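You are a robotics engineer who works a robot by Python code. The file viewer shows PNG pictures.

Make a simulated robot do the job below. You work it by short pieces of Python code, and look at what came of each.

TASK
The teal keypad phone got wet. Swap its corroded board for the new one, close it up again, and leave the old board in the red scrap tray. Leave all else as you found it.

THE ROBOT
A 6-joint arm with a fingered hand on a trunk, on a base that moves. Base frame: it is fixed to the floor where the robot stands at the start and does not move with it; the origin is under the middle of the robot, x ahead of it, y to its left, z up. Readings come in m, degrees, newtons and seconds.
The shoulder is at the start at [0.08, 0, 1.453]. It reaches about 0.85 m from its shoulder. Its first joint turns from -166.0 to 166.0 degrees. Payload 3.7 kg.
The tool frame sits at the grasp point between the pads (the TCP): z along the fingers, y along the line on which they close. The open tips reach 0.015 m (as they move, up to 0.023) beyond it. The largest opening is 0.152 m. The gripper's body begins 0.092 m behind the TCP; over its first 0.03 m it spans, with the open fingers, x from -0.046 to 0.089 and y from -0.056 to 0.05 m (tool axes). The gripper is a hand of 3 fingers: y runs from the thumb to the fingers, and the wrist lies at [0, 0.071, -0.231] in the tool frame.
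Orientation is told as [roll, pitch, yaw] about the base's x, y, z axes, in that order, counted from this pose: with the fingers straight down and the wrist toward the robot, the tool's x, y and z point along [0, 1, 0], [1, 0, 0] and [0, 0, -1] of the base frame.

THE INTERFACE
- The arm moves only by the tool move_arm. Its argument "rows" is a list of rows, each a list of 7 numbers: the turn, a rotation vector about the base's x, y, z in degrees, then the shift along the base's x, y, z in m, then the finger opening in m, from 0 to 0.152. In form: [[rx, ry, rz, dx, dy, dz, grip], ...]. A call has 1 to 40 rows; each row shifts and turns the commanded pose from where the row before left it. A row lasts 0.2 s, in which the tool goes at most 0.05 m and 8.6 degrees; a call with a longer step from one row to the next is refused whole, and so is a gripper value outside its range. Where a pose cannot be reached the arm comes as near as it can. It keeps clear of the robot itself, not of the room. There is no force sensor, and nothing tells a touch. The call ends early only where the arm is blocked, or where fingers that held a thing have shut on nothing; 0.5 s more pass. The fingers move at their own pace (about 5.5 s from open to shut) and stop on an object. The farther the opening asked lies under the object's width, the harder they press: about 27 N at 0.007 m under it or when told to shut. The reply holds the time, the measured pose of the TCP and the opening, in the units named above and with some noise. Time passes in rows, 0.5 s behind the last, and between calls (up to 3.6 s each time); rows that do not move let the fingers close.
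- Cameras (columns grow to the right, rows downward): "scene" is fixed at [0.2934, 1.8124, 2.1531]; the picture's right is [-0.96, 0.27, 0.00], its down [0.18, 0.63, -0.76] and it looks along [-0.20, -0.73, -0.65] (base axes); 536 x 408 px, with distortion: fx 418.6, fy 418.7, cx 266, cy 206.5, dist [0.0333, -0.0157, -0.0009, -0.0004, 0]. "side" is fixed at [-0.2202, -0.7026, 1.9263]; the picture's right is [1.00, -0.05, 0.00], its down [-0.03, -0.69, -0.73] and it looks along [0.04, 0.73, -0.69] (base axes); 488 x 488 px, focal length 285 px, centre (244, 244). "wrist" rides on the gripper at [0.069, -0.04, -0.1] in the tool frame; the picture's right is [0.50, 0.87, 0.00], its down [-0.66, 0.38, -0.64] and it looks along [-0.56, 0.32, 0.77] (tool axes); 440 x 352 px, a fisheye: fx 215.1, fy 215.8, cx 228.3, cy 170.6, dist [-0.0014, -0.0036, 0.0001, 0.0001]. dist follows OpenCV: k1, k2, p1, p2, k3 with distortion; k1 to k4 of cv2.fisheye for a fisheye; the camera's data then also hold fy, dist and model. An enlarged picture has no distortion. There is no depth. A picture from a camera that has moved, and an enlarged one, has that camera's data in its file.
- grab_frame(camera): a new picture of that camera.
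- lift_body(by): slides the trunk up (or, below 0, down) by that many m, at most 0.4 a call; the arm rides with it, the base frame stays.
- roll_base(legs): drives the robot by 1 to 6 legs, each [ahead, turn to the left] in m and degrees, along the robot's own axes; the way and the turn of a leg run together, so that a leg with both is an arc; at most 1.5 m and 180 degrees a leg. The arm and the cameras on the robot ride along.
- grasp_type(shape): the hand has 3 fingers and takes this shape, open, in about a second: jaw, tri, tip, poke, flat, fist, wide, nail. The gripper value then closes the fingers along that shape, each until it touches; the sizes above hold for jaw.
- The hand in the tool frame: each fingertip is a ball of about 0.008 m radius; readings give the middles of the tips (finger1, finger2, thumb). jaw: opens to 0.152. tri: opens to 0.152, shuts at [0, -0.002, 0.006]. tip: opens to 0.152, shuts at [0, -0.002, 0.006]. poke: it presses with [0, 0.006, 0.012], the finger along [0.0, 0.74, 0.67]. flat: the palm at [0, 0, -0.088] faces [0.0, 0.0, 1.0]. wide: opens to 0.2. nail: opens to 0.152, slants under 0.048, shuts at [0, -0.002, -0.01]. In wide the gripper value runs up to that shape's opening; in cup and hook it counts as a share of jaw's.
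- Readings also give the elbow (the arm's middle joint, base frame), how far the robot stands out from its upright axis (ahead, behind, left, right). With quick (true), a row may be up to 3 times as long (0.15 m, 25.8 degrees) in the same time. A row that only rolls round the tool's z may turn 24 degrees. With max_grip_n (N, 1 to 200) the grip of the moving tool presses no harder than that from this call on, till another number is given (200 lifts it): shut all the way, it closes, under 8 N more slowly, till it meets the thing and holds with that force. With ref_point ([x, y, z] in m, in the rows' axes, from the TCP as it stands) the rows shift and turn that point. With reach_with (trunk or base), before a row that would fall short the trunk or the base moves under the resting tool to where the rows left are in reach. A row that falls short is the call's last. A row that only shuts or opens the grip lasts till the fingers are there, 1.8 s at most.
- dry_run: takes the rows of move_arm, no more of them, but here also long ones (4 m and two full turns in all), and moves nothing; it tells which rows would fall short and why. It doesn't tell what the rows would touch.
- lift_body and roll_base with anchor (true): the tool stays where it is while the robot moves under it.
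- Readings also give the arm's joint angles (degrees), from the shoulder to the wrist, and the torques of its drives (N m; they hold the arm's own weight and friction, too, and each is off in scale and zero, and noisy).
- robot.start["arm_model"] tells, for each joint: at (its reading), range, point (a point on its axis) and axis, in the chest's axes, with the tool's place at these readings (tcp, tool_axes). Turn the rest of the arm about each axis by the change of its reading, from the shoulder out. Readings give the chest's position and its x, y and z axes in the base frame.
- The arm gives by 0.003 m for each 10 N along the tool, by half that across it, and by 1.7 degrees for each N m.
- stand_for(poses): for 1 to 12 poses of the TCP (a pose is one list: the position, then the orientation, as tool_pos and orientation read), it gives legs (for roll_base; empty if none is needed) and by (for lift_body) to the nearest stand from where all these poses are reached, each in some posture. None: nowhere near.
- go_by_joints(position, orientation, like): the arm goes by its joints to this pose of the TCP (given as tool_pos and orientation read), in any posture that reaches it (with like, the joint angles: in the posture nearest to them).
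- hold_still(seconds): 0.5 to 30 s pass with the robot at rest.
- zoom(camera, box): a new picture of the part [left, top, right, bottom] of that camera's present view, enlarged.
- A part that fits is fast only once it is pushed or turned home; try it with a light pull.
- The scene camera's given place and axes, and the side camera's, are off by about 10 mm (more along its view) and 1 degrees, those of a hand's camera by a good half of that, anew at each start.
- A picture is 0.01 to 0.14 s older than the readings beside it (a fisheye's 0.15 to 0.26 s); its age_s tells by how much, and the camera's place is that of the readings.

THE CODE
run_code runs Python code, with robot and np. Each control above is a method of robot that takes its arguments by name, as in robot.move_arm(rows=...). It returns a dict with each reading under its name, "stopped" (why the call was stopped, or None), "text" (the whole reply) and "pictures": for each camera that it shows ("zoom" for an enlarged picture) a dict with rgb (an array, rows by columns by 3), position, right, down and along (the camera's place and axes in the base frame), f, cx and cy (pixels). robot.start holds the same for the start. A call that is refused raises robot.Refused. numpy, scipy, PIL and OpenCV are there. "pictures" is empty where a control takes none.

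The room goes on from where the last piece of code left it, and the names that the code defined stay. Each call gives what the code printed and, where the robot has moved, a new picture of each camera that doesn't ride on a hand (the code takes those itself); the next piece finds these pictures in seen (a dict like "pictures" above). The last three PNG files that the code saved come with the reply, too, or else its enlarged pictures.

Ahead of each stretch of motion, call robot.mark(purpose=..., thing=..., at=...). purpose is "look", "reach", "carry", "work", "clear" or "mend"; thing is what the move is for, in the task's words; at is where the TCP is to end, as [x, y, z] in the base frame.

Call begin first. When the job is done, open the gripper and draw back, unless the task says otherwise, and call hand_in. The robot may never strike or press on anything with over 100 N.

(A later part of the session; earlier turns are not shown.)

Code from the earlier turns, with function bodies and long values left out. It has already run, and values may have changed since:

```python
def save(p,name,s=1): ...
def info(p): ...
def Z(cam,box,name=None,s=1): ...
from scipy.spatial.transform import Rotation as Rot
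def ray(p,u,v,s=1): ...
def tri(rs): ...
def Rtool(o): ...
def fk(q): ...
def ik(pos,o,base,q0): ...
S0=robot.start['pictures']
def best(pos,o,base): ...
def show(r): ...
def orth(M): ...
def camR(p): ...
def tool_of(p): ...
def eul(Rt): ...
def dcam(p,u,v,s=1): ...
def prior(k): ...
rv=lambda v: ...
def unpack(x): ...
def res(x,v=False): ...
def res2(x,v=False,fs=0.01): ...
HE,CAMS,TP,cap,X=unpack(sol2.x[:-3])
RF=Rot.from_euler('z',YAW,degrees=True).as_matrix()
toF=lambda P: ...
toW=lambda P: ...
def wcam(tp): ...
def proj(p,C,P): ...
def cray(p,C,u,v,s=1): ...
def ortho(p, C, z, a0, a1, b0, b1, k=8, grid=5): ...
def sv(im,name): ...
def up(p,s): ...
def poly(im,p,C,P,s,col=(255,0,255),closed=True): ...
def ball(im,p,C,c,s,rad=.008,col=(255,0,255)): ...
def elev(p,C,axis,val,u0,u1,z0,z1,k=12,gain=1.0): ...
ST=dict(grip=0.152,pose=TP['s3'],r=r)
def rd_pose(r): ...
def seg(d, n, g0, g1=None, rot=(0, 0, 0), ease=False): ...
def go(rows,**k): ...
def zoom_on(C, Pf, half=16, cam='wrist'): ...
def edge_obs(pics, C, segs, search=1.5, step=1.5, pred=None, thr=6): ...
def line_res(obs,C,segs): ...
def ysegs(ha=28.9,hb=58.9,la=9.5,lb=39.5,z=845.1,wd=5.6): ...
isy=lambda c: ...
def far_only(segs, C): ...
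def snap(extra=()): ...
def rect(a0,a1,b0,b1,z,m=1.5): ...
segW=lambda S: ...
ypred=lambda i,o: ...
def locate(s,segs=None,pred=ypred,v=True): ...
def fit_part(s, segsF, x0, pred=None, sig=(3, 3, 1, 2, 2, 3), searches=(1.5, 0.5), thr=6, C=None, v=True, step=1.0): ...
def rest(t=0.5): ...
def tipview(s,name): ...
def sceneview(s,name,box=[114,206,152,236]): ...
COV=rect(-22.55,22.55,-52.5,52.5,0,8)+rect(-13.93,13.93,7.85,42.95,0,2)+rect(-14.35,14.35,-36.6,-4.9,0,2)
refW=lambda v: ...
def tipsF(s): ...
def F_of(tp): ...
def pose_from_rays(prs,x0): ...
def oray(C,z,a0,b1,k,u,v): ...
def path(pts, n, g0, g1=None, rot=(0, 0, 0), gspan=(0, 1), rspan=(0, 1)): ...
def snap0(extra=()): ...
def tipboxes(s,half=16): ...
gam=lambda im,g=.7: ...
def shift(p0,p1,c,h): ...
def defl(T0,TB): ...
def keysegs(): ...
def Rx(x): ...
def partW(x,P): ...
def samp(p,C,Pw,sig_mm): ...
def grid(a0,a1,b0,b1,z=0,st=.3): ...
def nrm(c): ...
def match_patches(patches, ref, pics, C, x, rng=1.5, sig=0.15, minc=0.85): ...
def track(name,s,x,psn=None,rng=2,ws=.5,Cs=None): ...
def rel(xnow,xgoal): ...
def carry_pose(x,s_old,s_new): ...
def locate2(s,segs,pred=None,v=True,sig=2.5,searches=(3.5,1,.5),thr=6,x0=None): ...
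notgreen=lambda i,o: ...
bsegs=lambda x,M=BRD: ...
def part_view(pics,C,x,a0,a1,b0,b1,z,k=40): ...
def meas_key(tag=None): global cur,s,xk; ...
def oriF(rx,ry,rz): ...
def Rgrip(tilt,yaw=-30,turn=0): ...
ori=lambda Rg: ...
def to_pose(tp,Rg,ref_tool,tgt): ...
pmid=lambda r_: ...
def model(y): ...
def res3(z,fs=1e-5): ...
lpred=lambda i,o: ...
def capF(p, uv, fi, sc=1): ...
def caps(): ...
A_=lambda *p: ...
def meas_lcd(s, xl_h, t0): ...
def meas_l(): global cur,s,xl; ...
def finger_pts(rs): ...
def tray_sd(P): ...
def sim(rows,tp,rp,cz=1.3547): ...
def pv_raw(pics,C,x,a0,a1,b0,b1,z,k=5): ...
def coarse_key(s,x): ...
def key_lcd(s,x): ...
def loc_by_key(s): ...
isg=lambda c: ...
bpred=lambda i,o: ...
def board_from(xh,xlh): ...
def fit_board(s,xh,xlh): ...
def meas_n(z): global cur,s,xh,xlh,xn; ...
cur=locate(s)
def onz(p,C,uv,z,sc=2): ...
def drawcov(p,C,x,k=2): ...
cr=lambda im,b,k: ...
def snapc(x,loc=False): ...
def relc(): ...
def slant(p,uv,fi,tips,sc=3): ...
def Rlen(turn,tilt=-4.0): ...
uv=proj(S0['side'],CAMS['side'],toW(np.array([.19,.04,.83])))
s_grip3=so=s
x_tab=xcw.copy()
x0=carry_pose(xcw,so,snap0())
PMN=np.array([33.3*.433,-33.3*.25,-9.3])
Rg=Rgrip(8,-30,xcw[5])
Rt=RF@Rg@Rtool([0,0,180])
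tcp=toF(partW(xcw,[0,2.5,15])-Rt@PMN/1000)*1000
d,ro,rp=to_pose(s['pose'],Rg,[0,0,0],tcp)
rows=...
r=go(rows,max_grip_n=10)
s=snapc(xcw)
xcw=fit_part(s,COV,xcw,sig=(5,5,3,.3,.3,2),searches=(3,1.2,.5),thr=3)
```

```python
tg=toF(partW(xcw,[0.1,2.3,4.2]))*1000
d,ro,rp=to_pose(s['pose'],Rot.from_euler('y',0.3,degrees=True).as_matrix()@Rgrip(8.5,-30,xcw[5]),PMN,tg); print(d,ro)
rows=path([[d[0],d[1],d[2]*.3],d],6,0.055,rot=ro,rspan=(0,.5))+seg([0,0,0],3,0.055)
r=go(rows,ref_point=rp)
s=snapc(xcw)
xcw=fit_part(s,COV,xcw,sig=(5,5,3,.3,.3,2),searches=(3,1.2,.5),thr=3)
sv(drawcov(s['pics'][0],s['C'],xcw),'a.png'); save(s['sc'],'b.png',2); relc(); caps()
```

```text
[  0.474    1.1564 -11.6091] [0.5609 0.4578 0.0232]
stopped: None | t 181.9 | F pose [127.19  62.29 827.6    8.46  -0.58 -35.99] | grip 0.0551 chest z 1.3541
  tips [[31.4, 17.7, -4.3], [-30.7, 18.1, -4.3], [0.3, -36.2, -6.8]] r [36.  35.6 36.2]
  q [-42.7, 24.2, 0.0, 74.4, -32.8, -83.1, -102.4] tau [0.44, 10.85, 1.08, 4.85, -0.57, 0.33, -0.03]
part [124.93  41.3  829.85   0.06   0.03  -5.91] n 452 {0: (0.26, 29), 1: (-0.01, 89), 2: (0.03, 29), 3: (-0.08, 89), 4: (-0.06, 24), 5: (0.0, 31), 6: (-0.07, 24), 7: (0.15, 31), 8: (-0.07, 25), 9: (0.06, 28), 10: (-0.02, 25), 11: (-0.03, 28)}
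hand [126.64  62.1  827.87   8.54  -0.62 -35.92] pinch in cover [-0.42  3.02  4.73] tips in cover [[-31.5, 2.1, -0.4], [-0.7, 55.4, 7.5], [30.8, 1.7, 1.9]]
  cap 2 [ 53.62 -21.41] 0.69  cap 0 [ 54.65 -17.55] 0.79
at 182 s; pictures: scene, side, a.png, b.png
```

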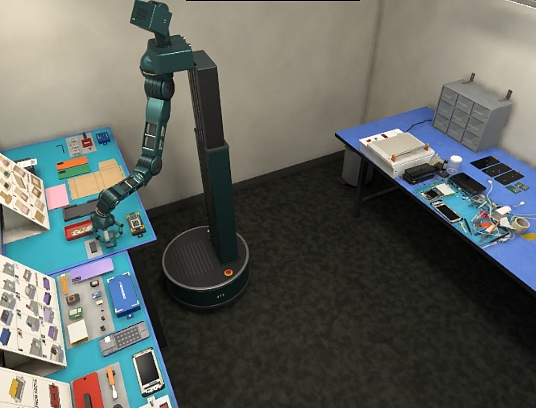

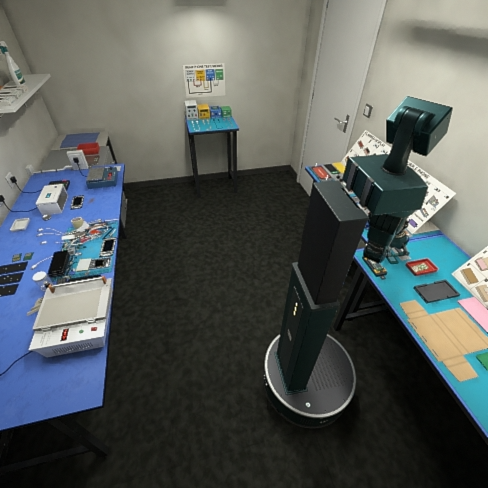

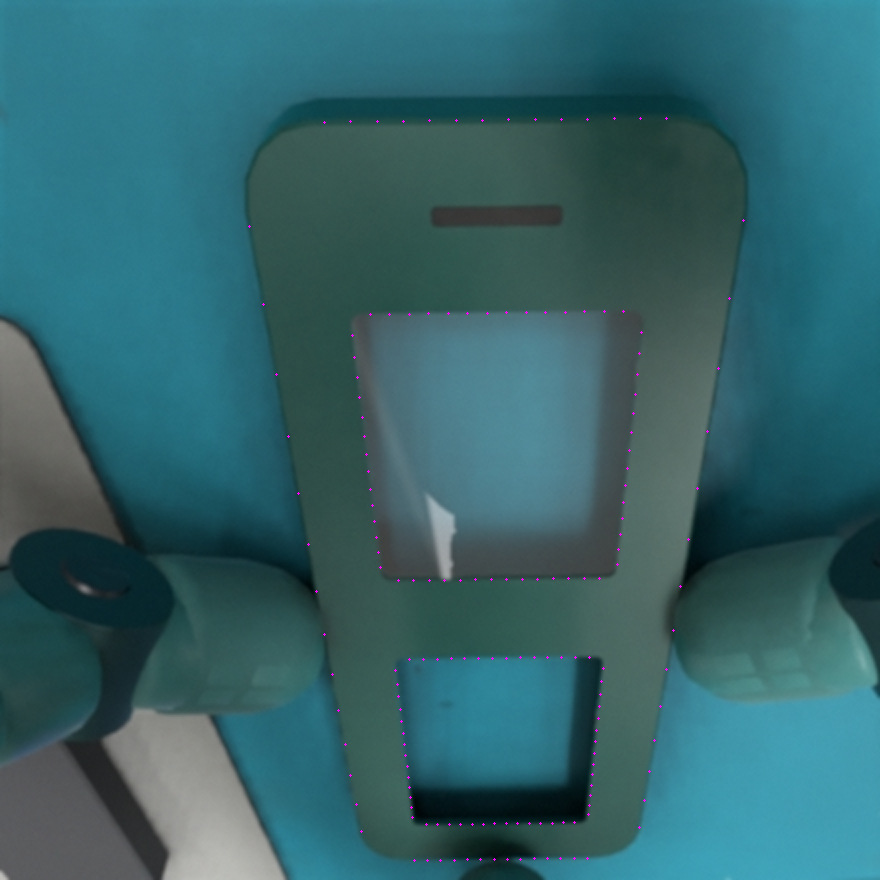

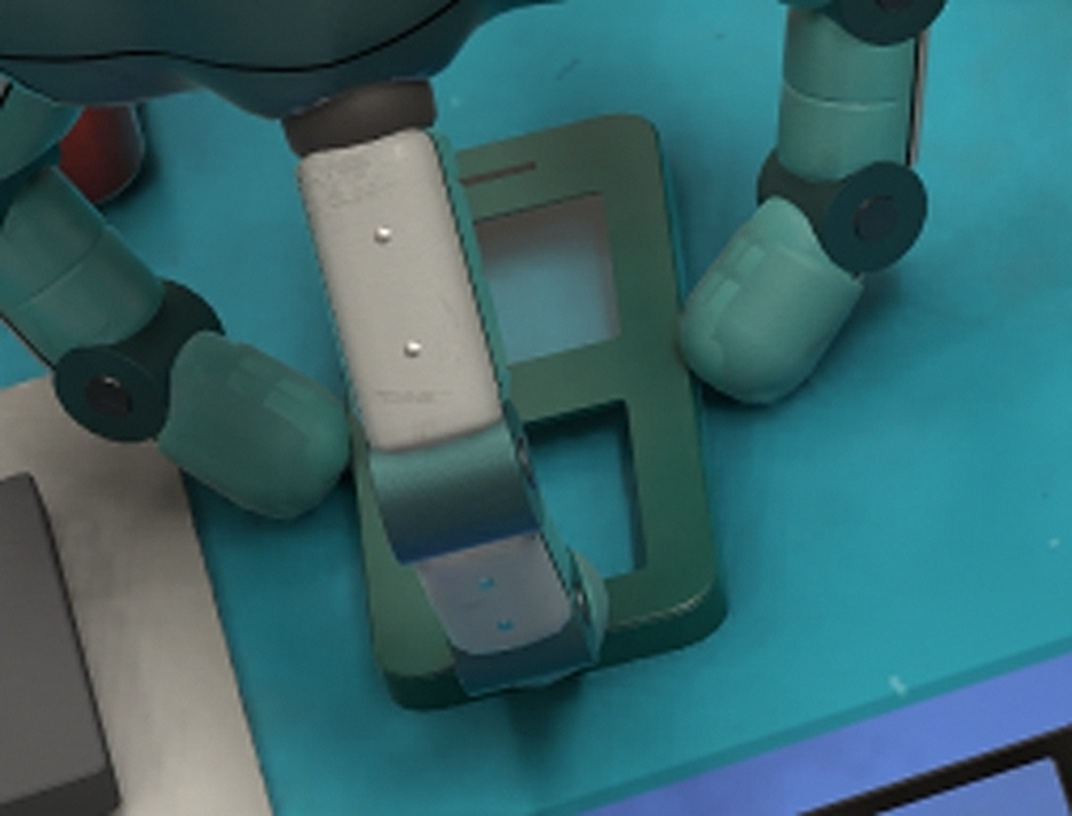

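```python
r=go(seg([0,0,0],4,0.042),max_grip_n=5)
s=snapc(xcw)
xcw=fit_part(s,COV,xcw+[0,0,1,0,0,0],sig=(5,5,5,5,5,3),searches=(3,2,1.2,.5),thr=3)
sv(drawcov(s['pics'][0],s['C'],xcw),'a.png'); save(s['sc'],'b.png',2); relc(); caps()
```

```text
stopped: None | t 183.3 | F pose [127.17  62.19 827.5    8.55  -0.63 -35.99] | grip 0.0482 chest z 1.3542
  tips [[29.3, 17.5, -9.5], [-23.1, 13.3, -11.0], [0.1, -33.6, -8.3]] r [34.1 26.7 33.6]
  q [-42.7, 24.1, 0.0, 74.3, -32.8, -83.1, -102.4] tau [0.17, 11.35, 1.21, 4.67, -0.61, 0.33, 0.0]
part [124.88  41.96 830.87   0.77  -0.4   -4.93] n 433 {0: (0.25, 29), 1: (-0.12, 88), 2: (0.06, 15), 3: (-0.11, 85), 4: (-0.08, 24), 5: (0.05, 31), 6: (-0.06, 24), 7: (0.14, 31), 8: (-0.07, 25), 9: (0.04, 28), 10: (-0.0, 25), 11: (-0.03, 28)}
hand [126.62  61.96 827.79   8.59  -0.65 -35.91] pinch in cover [-0.25  2.27  3.59] tips in cover [[-30.0, 2.8, 4.1], [0.7, 44.9, 11.2], [28.8, 1.6, 2.2]]
  cap 2 [ 54.13 -19.81] 0.67  cap 0 [ 54.01 -18.9 ] 0.84
at 183 s; pictures: scene, side, a.png, b.png
```

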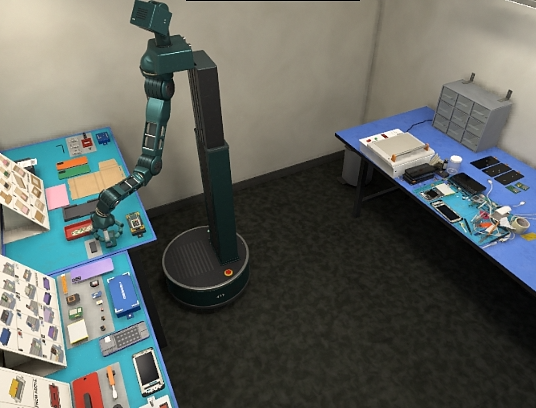

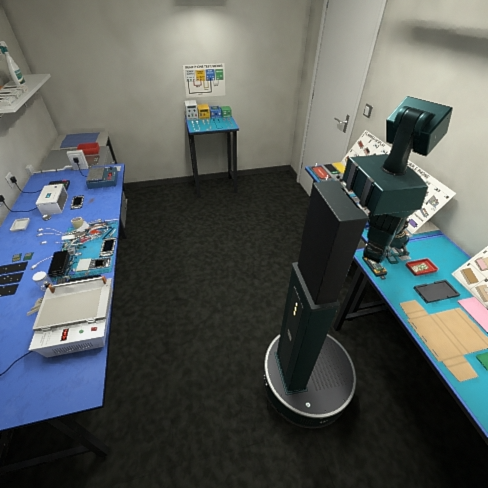

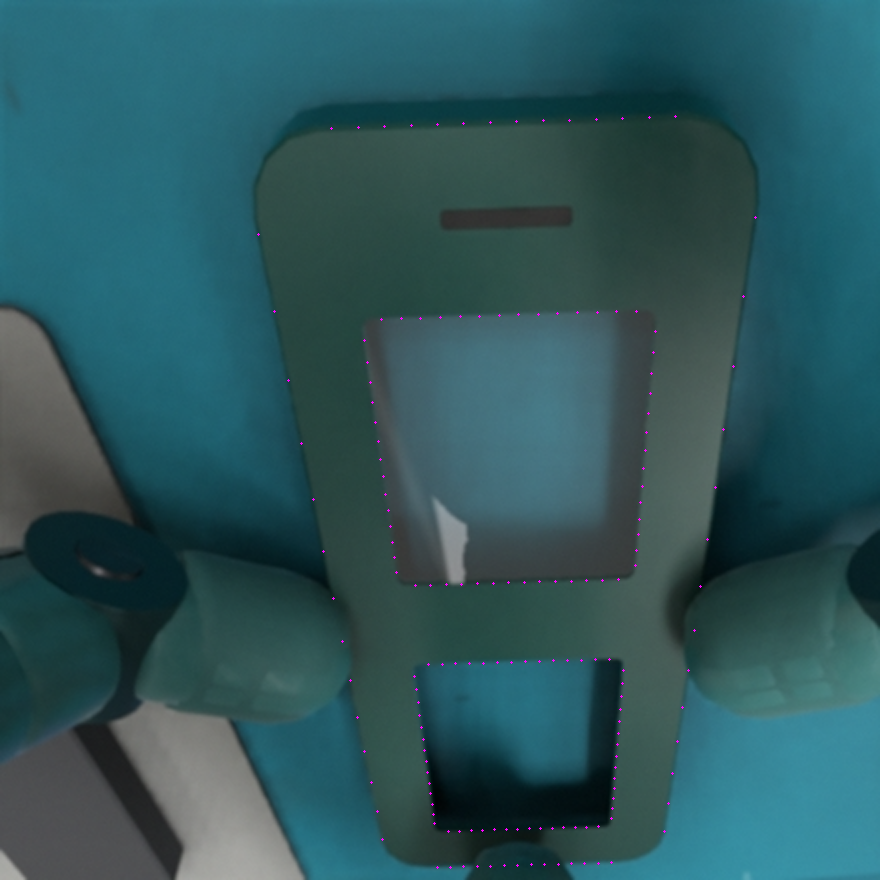

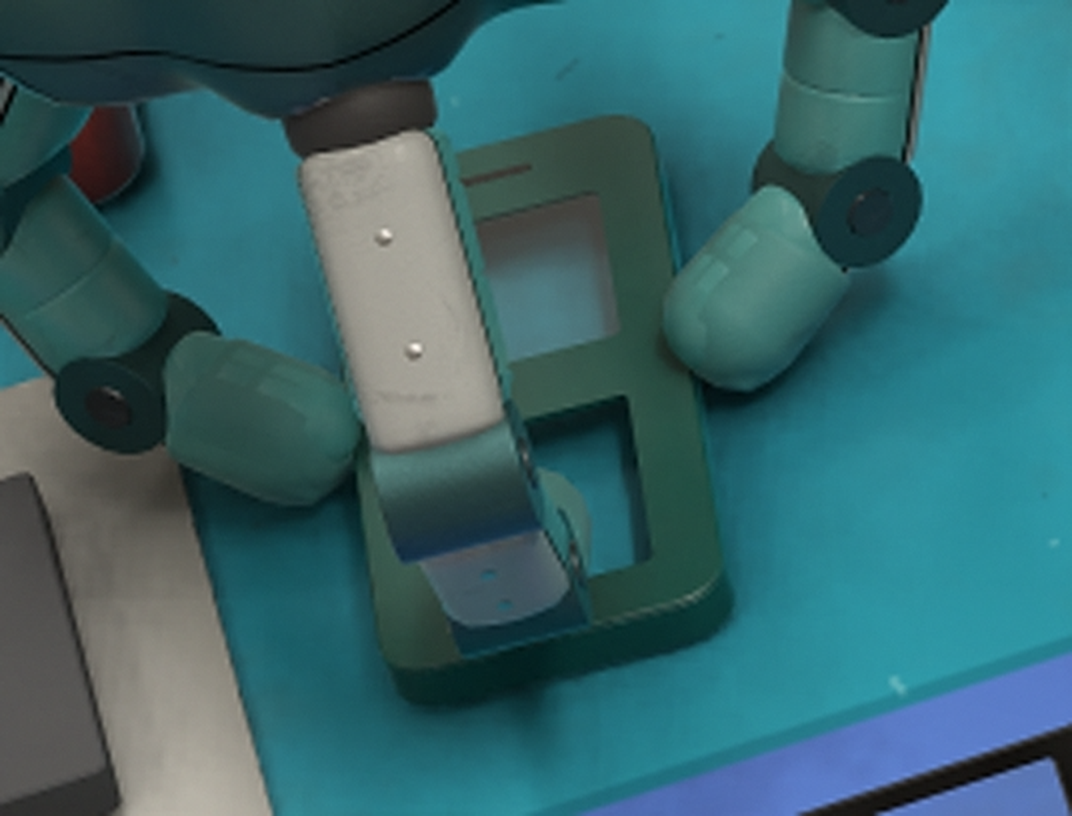

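```python
robot.mark(purpose='carry',thing='front cover of the phone',at=toW([0.0,0.02,0.853]).tolist())
s_grip4=so=s; x_tab=xcw.copy()
r=go(seg([0,0,12],6,0.042,ease=True)+seg([0,0,0],3,0.042))
x0=carry_pose(xcw,so,snap0()); s=snapc(x0)
xcw=fit_part(s,COV,x0,sig=(5,5,3,5,3,2),searches=(3,2,1.2,.5),thr=3)
sv(drawcov(s['pics'][0],s['C'],xcw),'a.png'); save(s['sc'],'b.png',2); relc()
```

```text
stopped: None | t 185.2 | F pose [126.6   62.91 838.4    8.55  -0.63 -35.99] | grip 0.0482 chest z 1.3542
  tips [[29.3, 17.5, -9.5], [-23.1, 13.3, -11.0], [0.1, -33.6, -8.3]] r [34.1 26.7 33.6]
  q [-42.7, 24.3, 0.0, 76.5, -32.7, -85.0, -103.6] tau [0.14, 11.03, 1.1, 4.63, -0.61, 0.36, 0.01]
part [124.47  42.98 841.24   0.67  -0.84  -4.94] n 396 {0: (0.28, 29), 1: (-0.12, 88), 2: (0.38, 4), 3: (-0.17, 83), 4: (-0.04, 24), 5: (0.07, 31), 7: (0.2, 31), 8: (-0.09, 25), 9: (0.13, 28), 10: (-0.01, 25), 11: (-0.03, 28)}
hand [126.29  63.09 837.97   8.58  -0.64 -35.97] pinch in cover [-0.17  2.38  3.41] tips in cover [[-30.0, 2.9, 4.1], [0.8, 45.1, 11.0], [28.8, 1.7, 1.8]]
at 185 s; pictures: scene, side, a.png, b.png
```

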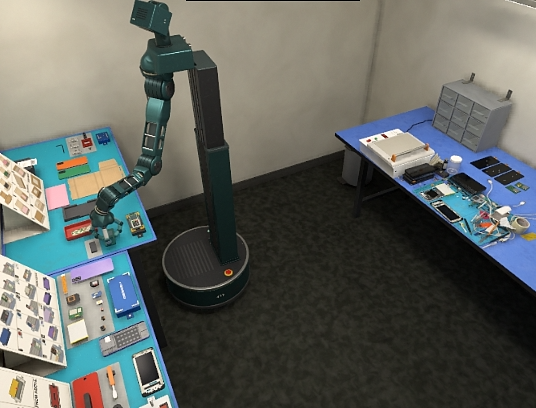

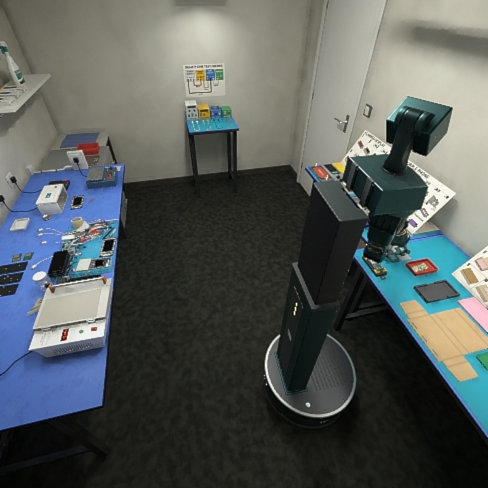

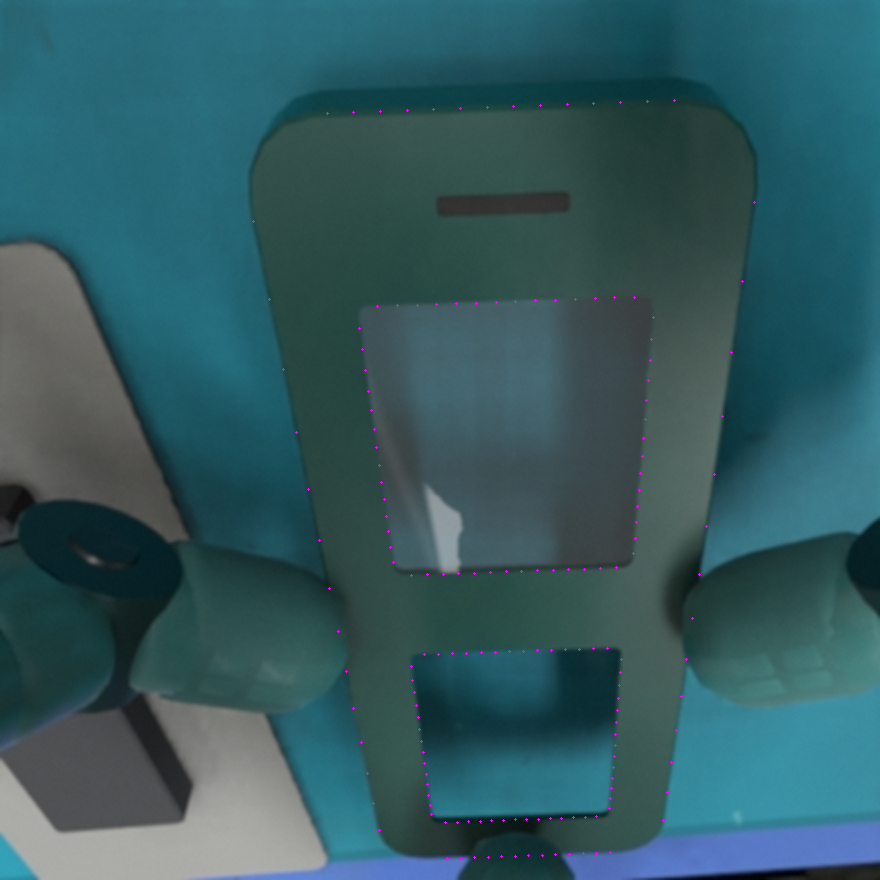

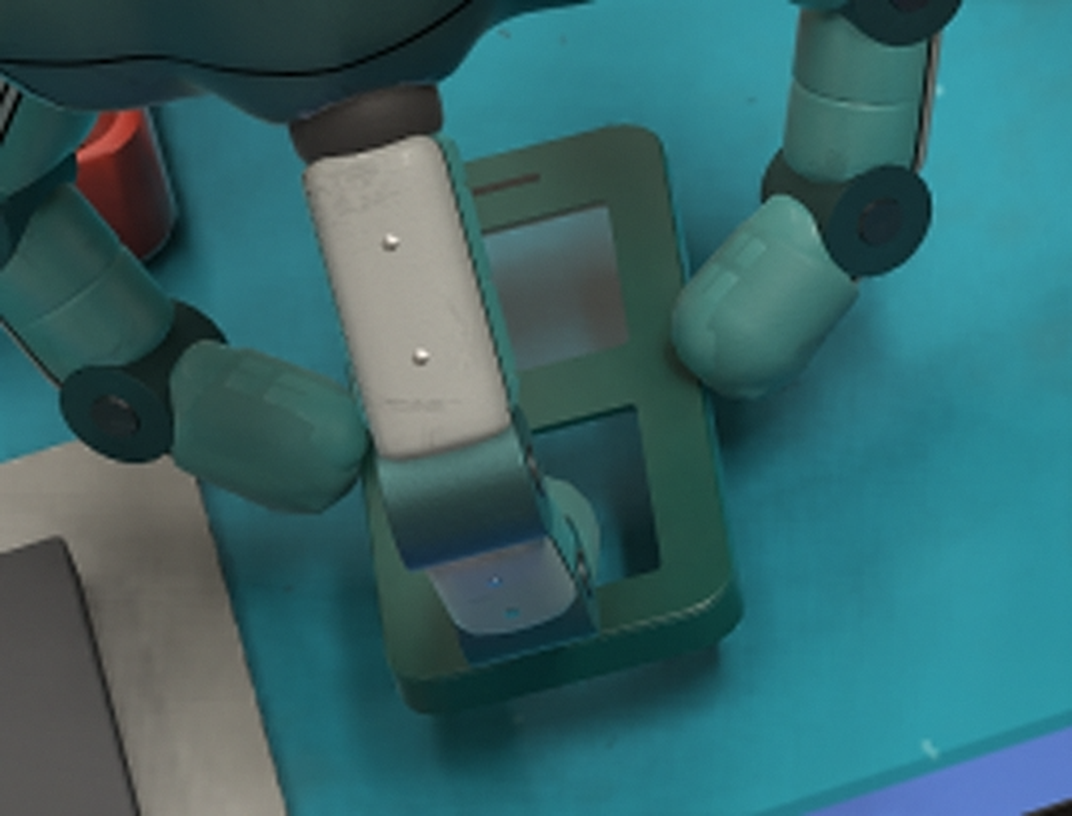

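```python
CG=np.array([0.05,-0.08,854.8,0,0,0])
def cmove(goal):
    d,ro=rel(xcw,goal); return d,ro,(toW(xcw[:3]/1000)-s['pose'][0]).tolist()
d,ro,rp=cmove(CG+[0,0,11,0,0,0]); print(d,ro)
rows=path([[d[0]*.12,d[1]*.12,18],[d[0]*.5,d[1]*.5,33],[d[0]*.95,d[1]*.95,d[2]+5],d],18,0.042,rot=ro,rspan=(0,.8))+seg([0,0,0],3,0.042)
sim(rows,s['pose'],rp)
r=go(rows,ref_point=rp)
def meas_c(x0=None):
    global s,cur,xcw
    so=s; g=carry_pose(xcw,so,snap0()) if x0 is None else np.array(x0,float)
    s=snapc(g,True); s['sc']=Z('scene',[118,206,152,236]); cur=locate(s)
    g=carry_pose(xcw,so,s) if x0 is None else g
    xcw=fit_part(s,COV,g,sig=(3,3,3,3,3,2),searches=(1.2,.7,.4),thr=3)
    xs=fit_part(dict(pics=[s['sc']],C=CAMS['scene']),COV,xcw,sig=(3,3,.01,.01,.01,2),searches=(.8,.4),thr=3)
    sv(drawcov(zoom_on(s['C'],(0,-5,850),(33,55)),s['C'],xcw),'a.png'); save(s['sc'],'b.png',2); relc()
meas_c()
```

```text
[-124.4177  -43.0603   24.5611] [-0.6692  0.8378  4.9386]
margin 15.2 err 0.0 end q [ -51.    5.    0.  110.  -34.  -99. -109.] [  0.1  20.1 862.3   7.9   0.9 -31.2] max turn 0.459588086247185
stopped: None | t 189.9 | F pose [  1.16  18.83 863.2    7.8    1.11 -31.39] | grip 0.0476 chest z 1.3542
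  tips [[30.3, 17.0, -8.1], [-23.1, 13.3, -11.0], [-0.5, -33.5, -9.3]] r [34.7 26.7 33.5]
  q [-50.4, 5.0, 0.0, 110.5, -33.5, -100.0, -109.9] tau [0.25, 6.97, 1.22, 4.52, -0.58, 0.38, -0.02]
located [ -0.05  19.52 863.6    7.7    1.17 -31.36] prior [  0.66  19.38 863.26   7.85   1.12 -31.38] n 86 {0: 0.32, 1: -0.01, 2: -0.02, 3: 0.14, 4: -0.05, 5: 0.09, 6: -0.01, 7: -0.05, 10: 0.02, 11: 0.0, 13: 0.07, 14: 0.01, 15: 0.04}
part [ -0.74  -0.51 867.23  -0.08  -0.95   0.44] n 430 {0: (0.28, 29), 1: (-0.19, 88), 2: (0.11, 19), 3: (0.02, 81), 4: (-0.07, 24), 5: (0.02, 31), 6: (-0.05, 21), 7: (-0.01, 31), 8: (-0.04, 25), 9: (0.12, 28), 10: (0.04, 25), 11: (0.0, 28)}
part [ -0.82  -0.36 867.23  -0.07  -0.95   0.73] n 359 {0: (0.01, 10), 1: (-0.04, 78), 2: (0.05, 20), 3: (-0.17, 85), 4: (0.05, 19), 5: (-0.08, 31), 6: (-0.15, 6), 7: (0.07, 31), 8: (-0.11, 9), 9: (0.0, 28), 10: (-0.11, 14), 11: (0.06, 28)}
hand [ -0.05  19.52 863.6    7.7    1.17 -31.36] pinch in cover [0.56 2.27 3.35] tips in cover [[-29.4, 2.2, 3.3], [2.1, 45.0, 10.9], [29.8, 1.8, 2.2]]
at 190 s; pictures: scene, side, a.png, b.png
```

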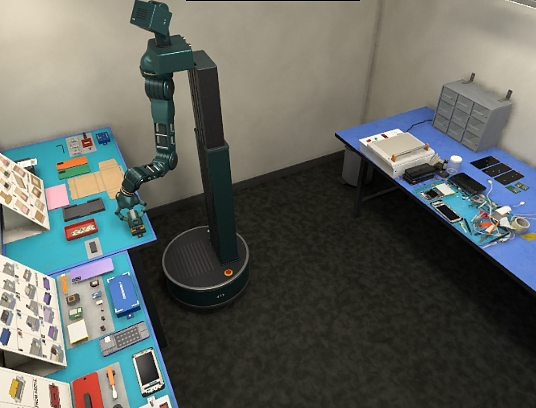

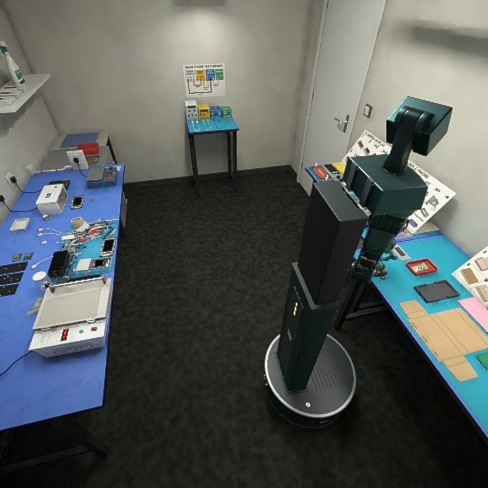

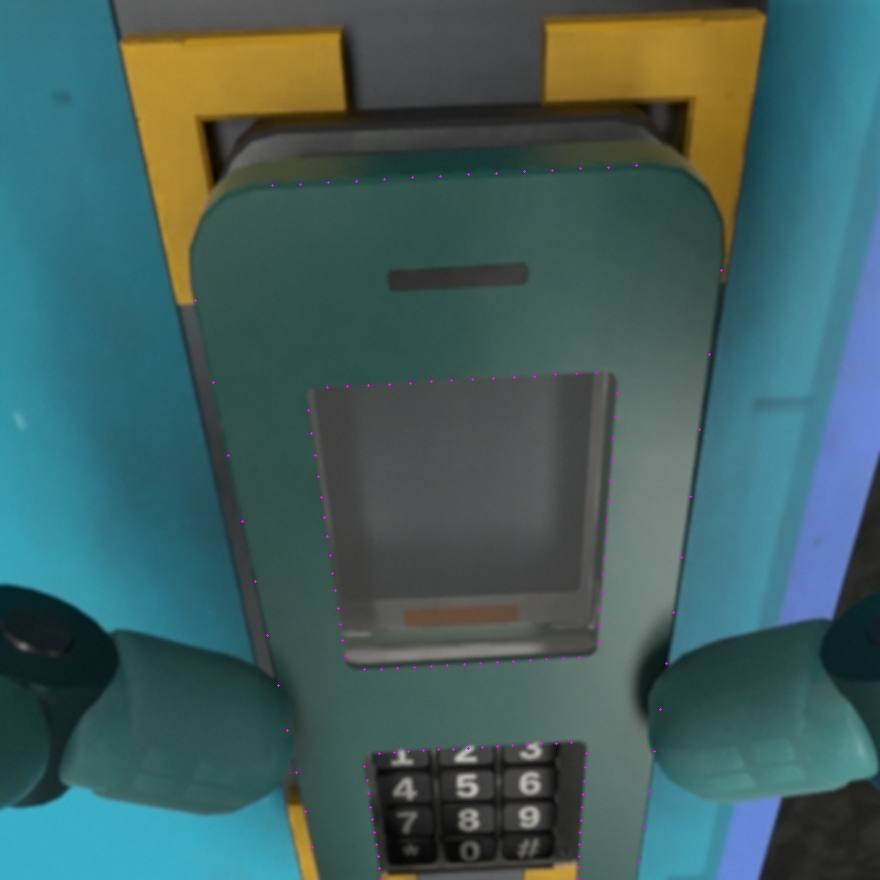

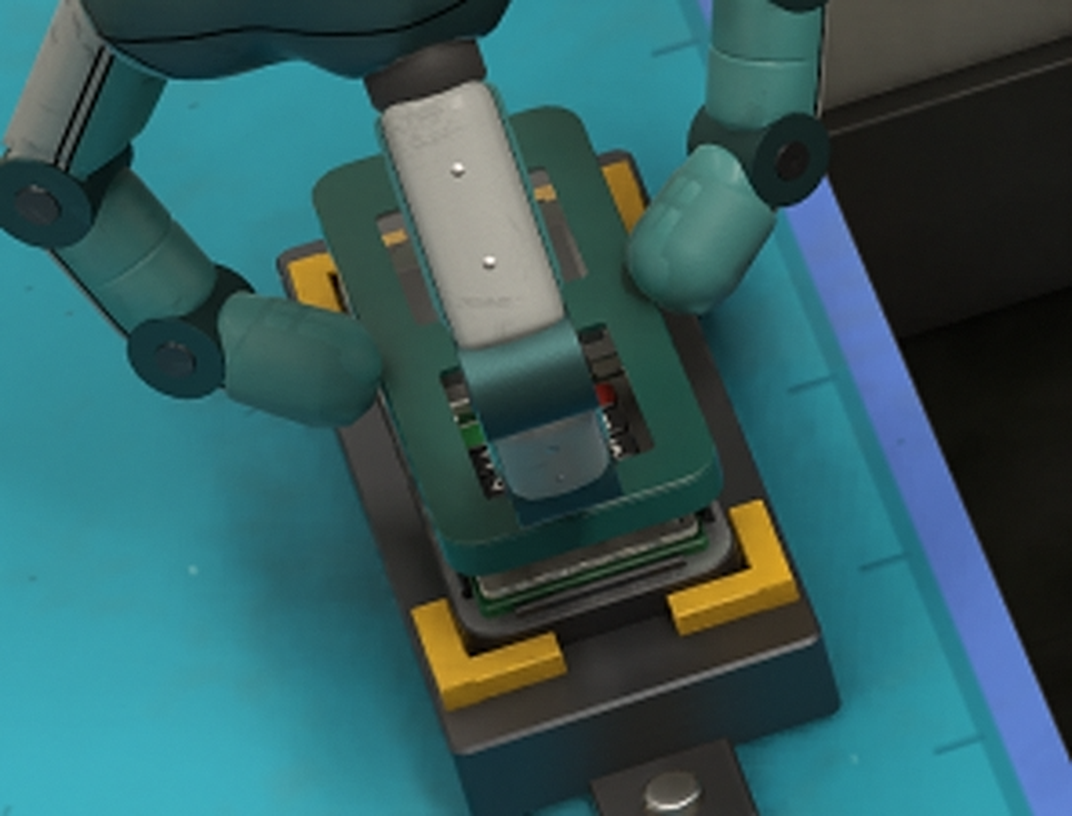

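```python
xcw[:2]=[-0.78,-0.45]; xcw[5]=0.55
d,ro,rp=cmove(CG+[0,0,3.6,0,0,0]); print(d,ro)
rows=path([[d[0],d[1],d[2]*.35],d],6,0.042,rot=ro,rspan=(0,.5))+seg([0,0,0],3,0.042)
r=go(rows,ref_point=rp)
meas_c()
```

```text
[ 0.83    0.37   -8.8338] [ 0.0758  0.9484 -0.55  ]
stopped: None | t 192.2 | F pose [  0.67  17.91 853.6    7.62   1.87 -31.94] | grip 0.0476 chest z 1.3542
  tips [[30.3, 17.0, -8.1], [-23.1, 13.3, -11.0], [-0.5, -33.5, -9.3]] r [34.7 26.7 33.5]
  q [-50.2, 5.1, 0.0, 108.4, -33.2, -99.1, -108.8] tau [0.24, 6.48, 1.11, 4.8, -0.59, 0.34, -0.01]
located [  0.24  19.42 854.1    7.42   1.9  -31.9 ] prior [  0.23  18.59 853.37   7.65   1.84 -31.97] n 93 {0: 0.2, 1: -0.1, 2: -0.1, 4: -0.03, 5: 0.1, 6: 0.01, 7: -0.0, 8: 0.22, 9: 0.07, 10: -0.08, 12: -0.06, 13: 0.05, 14: -0.27, 15: 0.06}
part [ -0.51  -0.71 858.03  -0.43   0.12   0.04] n 435 {0: (0.34, 29), 1: (-0.15, 87), 2: (0.06, 19), 3: (-0.05, 84), 4: (-0.08, 24), 5: (0.03, 31), 6: (-0.05, 24), 7: (0.01, 31), 8: (0.03, 25), 9: (0.04, 28), 10: (0.04, 25), 11: (-0.0, 28)}
part [ -0.71  -0.8  858.03  -0.43   0.12   0.15] n 363 {0: (-0.01, 9), 1: (-0.12, 80), 2: (0.1, 19), 3: (-0.19, 85), 4: (-0.02, 18), 5: (-0.07, 31), 6: (-0.14, 11), 7: (0.01, 31), 8: (0.04, 10), 9: (-0.04, 28), 10: (-0.16, 13), 11: (0.02, 28)}
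hand [  0.24  19.42 854.1    7.42   1.9  -31.9 ] pinch in cover [0.51 2.4  3.18] tips in cover [[-29.4, 2.3, 2.9], [2.0, 45.0, 10.7], [29.7, 1.9, 2.2]]
at 192 s; pictures: scene, side, a.png, b.png
```

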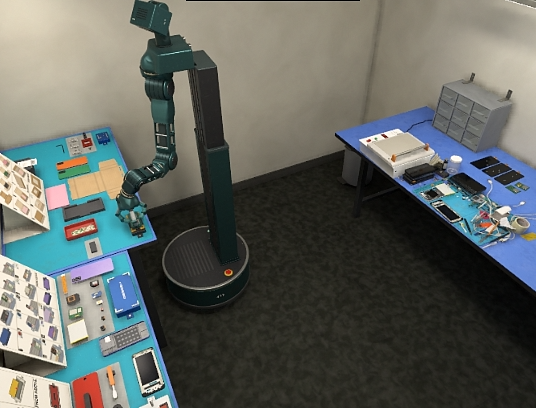

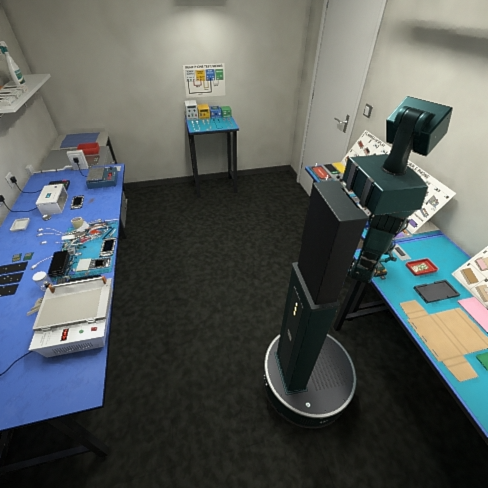

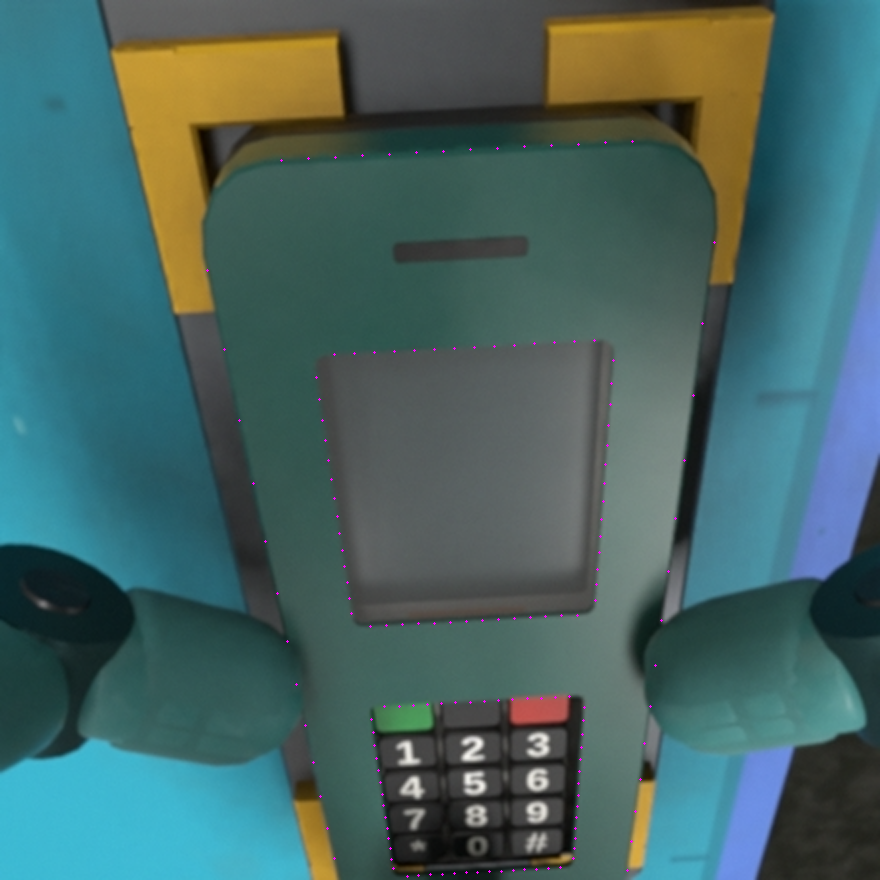

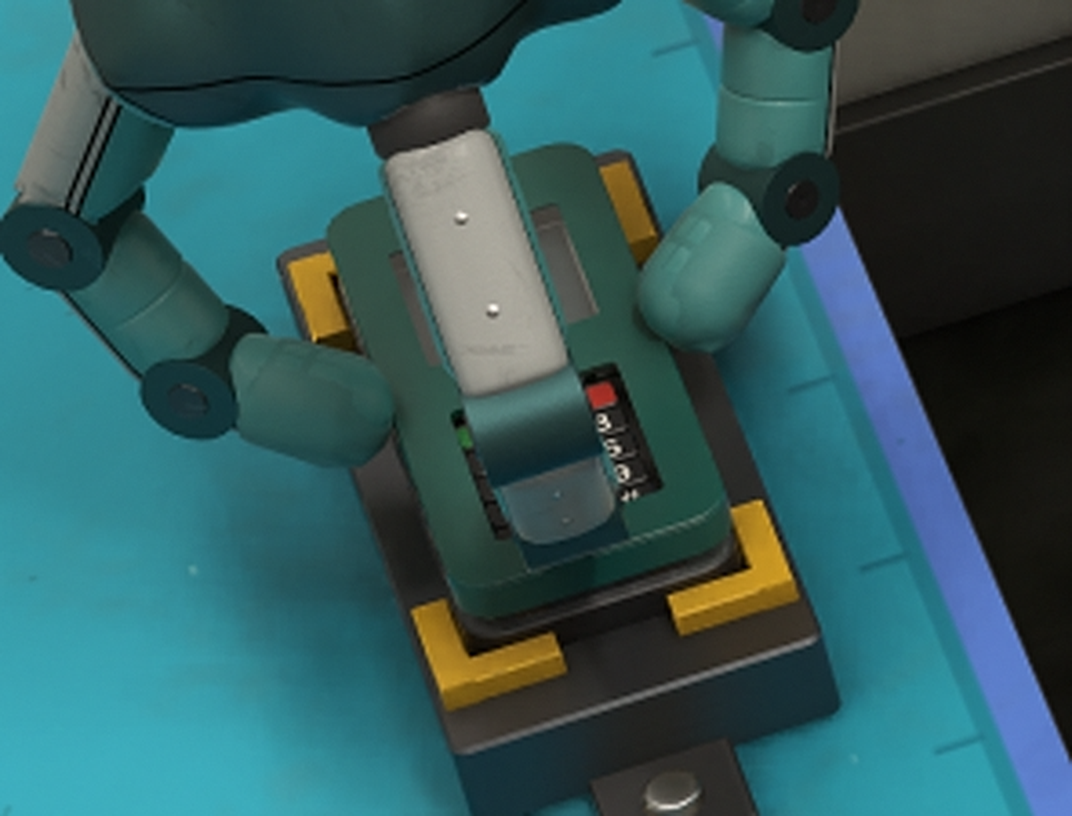

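```python
d,ro,rp=cmove(CG)
rows=seg([0.7,0.7,-0.4],3,0.042,rot=(0.35,0,-0.1))+seg([0,0,0],3,0.042)
r=go(rows,ref_point=rp)
meas_c()
```

```text
stopped: None | t 193.9 | F pose [  2.8   18.93 854.1    8.36   2.11 -32.03] | grip 0.0479 chest z 1.3542
  tips [[30.3, 17.0, -8.1], [-23.1, 13.3, -11.0], [-0.5, -33.5, -9.3]] r [34.7 26.7 33.5]
  q [-49.6, 5.1, 0.0, 108.5, -32.4, -98.7, -108.9] tau [0.33, 6.87, 1.22, 4.59, -0.6, 0.38, 0.01]
located [  1.39  20.05 854.55   8.33   2.1  -31.96] prior [  2.44  19.47 854.04   8.37   2.08 -31.97] n 92 {1: -0.3, 3: 0.07, 4: -0.12, 5: 0.08, 6: 0.06, 7: -0.0, 9: -0.05, 10: 0.24, 11: 0.15, 12: -0.14, 13: 0.05, 14: -0.51, 15: 0.06}
part [  0.53  -0.11 858.16   0.56   0.4    0.19] n 434 {0: (-0.04, 29), 1: (-0.18, 87), 2: (0.08, 18), 3: (-0.03, 84), 4: (-0.04, 24), 5: (0.03, 31), 6: (-0.04, 24), 7: (0.01, 31), 8: (0.02, 25), 9: (0.14, 28), 10: (0.02, 25), 11: (0.03, 28)}
part [  0.44   0.07 858.16   0.57   0.4    0.35] n 326 {0: (0.07, 12), 1: (-0.1, 59), 2: (0.06, 19), 3: (-0.12, 78), 4: (0.07, 15), 5: (-0.06, 28), 6: (0.03, 12), 7: (0.07, 31), 8: (0.12, 8), 9: (0.05, 28), 10: (-0.01, 8), 11: (0.04, 28)}
hand [  1.39  20.05 854.55   8.33   2.1  -31.96] pinch in cover [0.62 2.37 3.17] tips in cover [[-29.3, 2.4, 2.8], [2.2, 45.0, 10.7], [29.9, 1.7, 2.2]]
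at 194 s; pictures: scene, side, a.png, b.png
```

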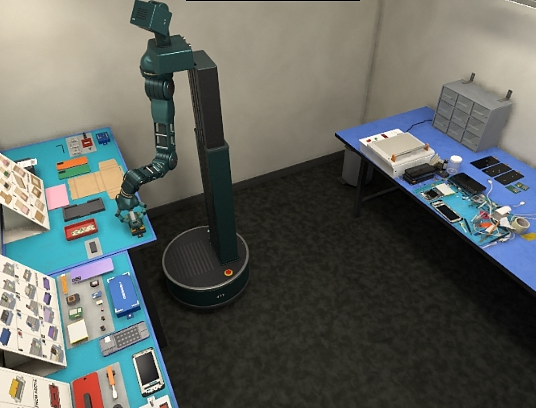

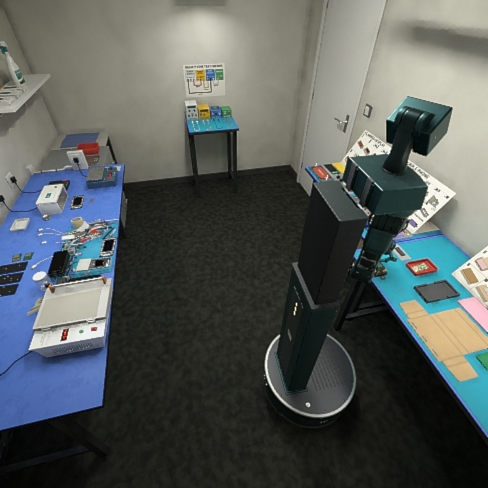

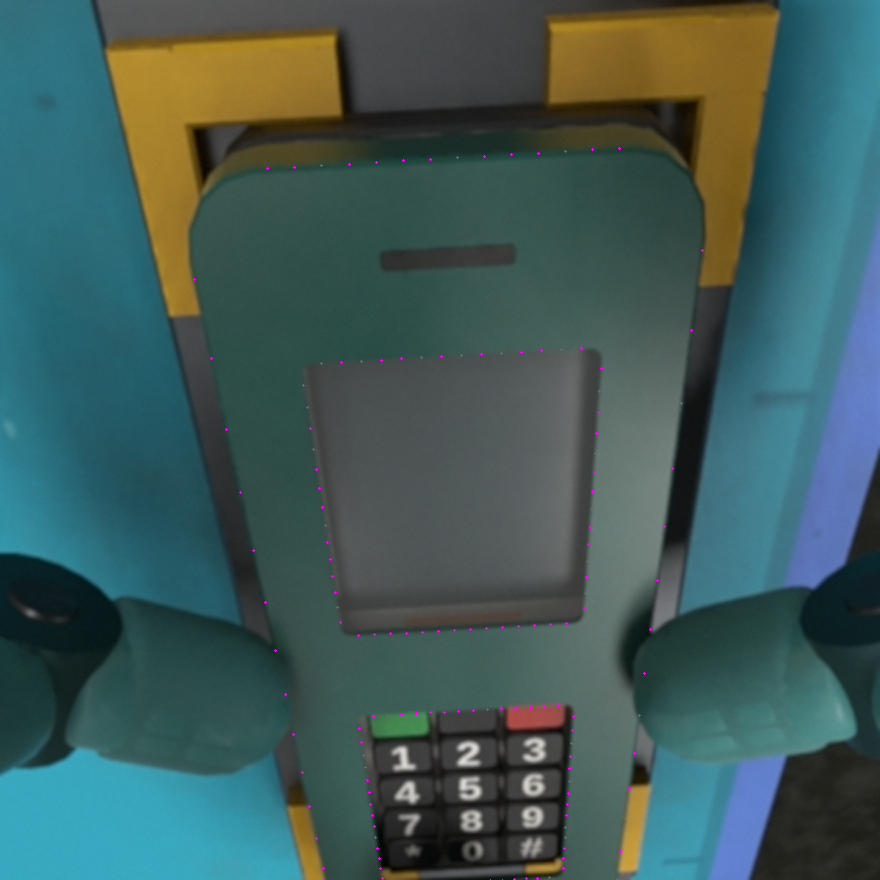

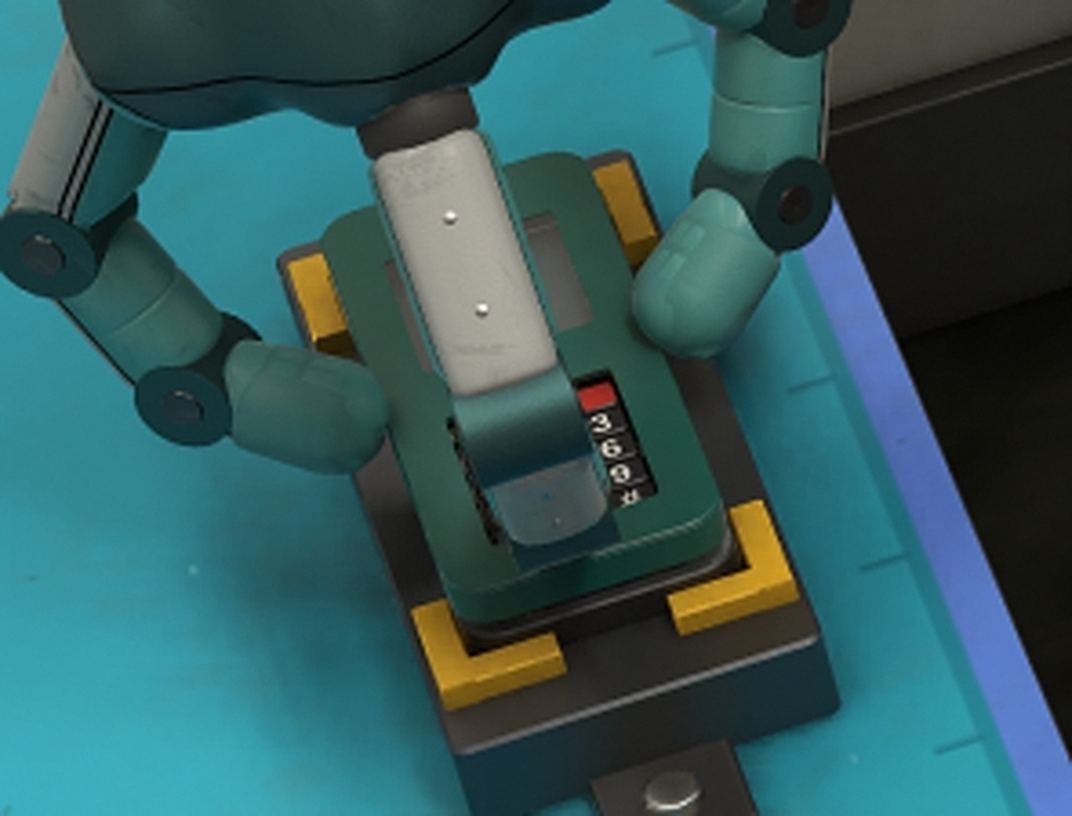

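```python
d,ro,rp=cmove(CG)
rows=seg([-0.35,0,-0.9],2,0.042,rot=(-0.15,-0.1,-0.2))+seg([0,0,-1.4],2,0.042)+seg([0,0,0],3,0.042)
r=go(rows,ref_point=rp)
meas_c()
```

```text
stopped: None | t 195.8 | F pose [  2.07  19.88 851.6    8.36   2.11 -32.03] | grip 0.0474 chest z 1.3542
  tips [[30.3, 17.0, -8.1], [-23.1, 13.3, -11.0], [-0.5, -33.5, -9.3]] r [34.7 26.7 33.5]
  q [-49.7, 5.0, 0.0, 108.1, -32.4, -98.4, -108.6] tau [0.22, 6.65, 1.18, 4.34, -0.56, 0.38, -0.01]
located [  1.32  20.12 852.14   8.05   2.16 -31.95] prior [  1.69  19.88 851.63   8.3    2.09 -32.04] n 96 {0: 0.16, 1: -0.09, 2: -0.04, 4: -0.05, 5: 0.11, 6: 0.01, 7: -0.02, 8: 0.2, 9: 0.08, 10: -0.08, 12: -0.08, 13: 0.05, 14: -0.58, 15: 0.03}
part [  0.44  -0.01 855.92  -0.12   0.14   0.2 ] n 436 {0: (0.33, 29), 1: (-0.14, 87), 2: (0.09, 21), 3: (-0.04, 83), 4: (-0.02, 24), 5: (0.02, 31), 6: (-0.02, 24), 7: (0.01, 31), 8: (0.02, 25), 9: (0.05, 28), 10: (0.05, 25), 11: (0.02, 28)}
part [  0.31   0.05 855.92  -0.12   0.14   0.37] n 341 {0: (0.02, 10), 1: (-0.08, 62), 2: (0.07, 25), 3: (-0.11, 84), 4: (0.08, 18), 5: (-0.06, 27), 6: (0.06, 10), 7: (0.08, 31), 8: (0.02, 7), 9: (0.02, 28), 10: (-0.07, 11), 11: (0.02, 28)}
hand [  1.32  20.12 852.14   8.05   2.16 -31.95] pinch in cover [0.67 2.34 3.12] tips in cover [[-29.2, 2.4, 2.9], [2.4, 45.0, 10.9], [29.9, 1.7, 2.1]]
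at 196 s; pictures: scene, side, a.png, b.png
```

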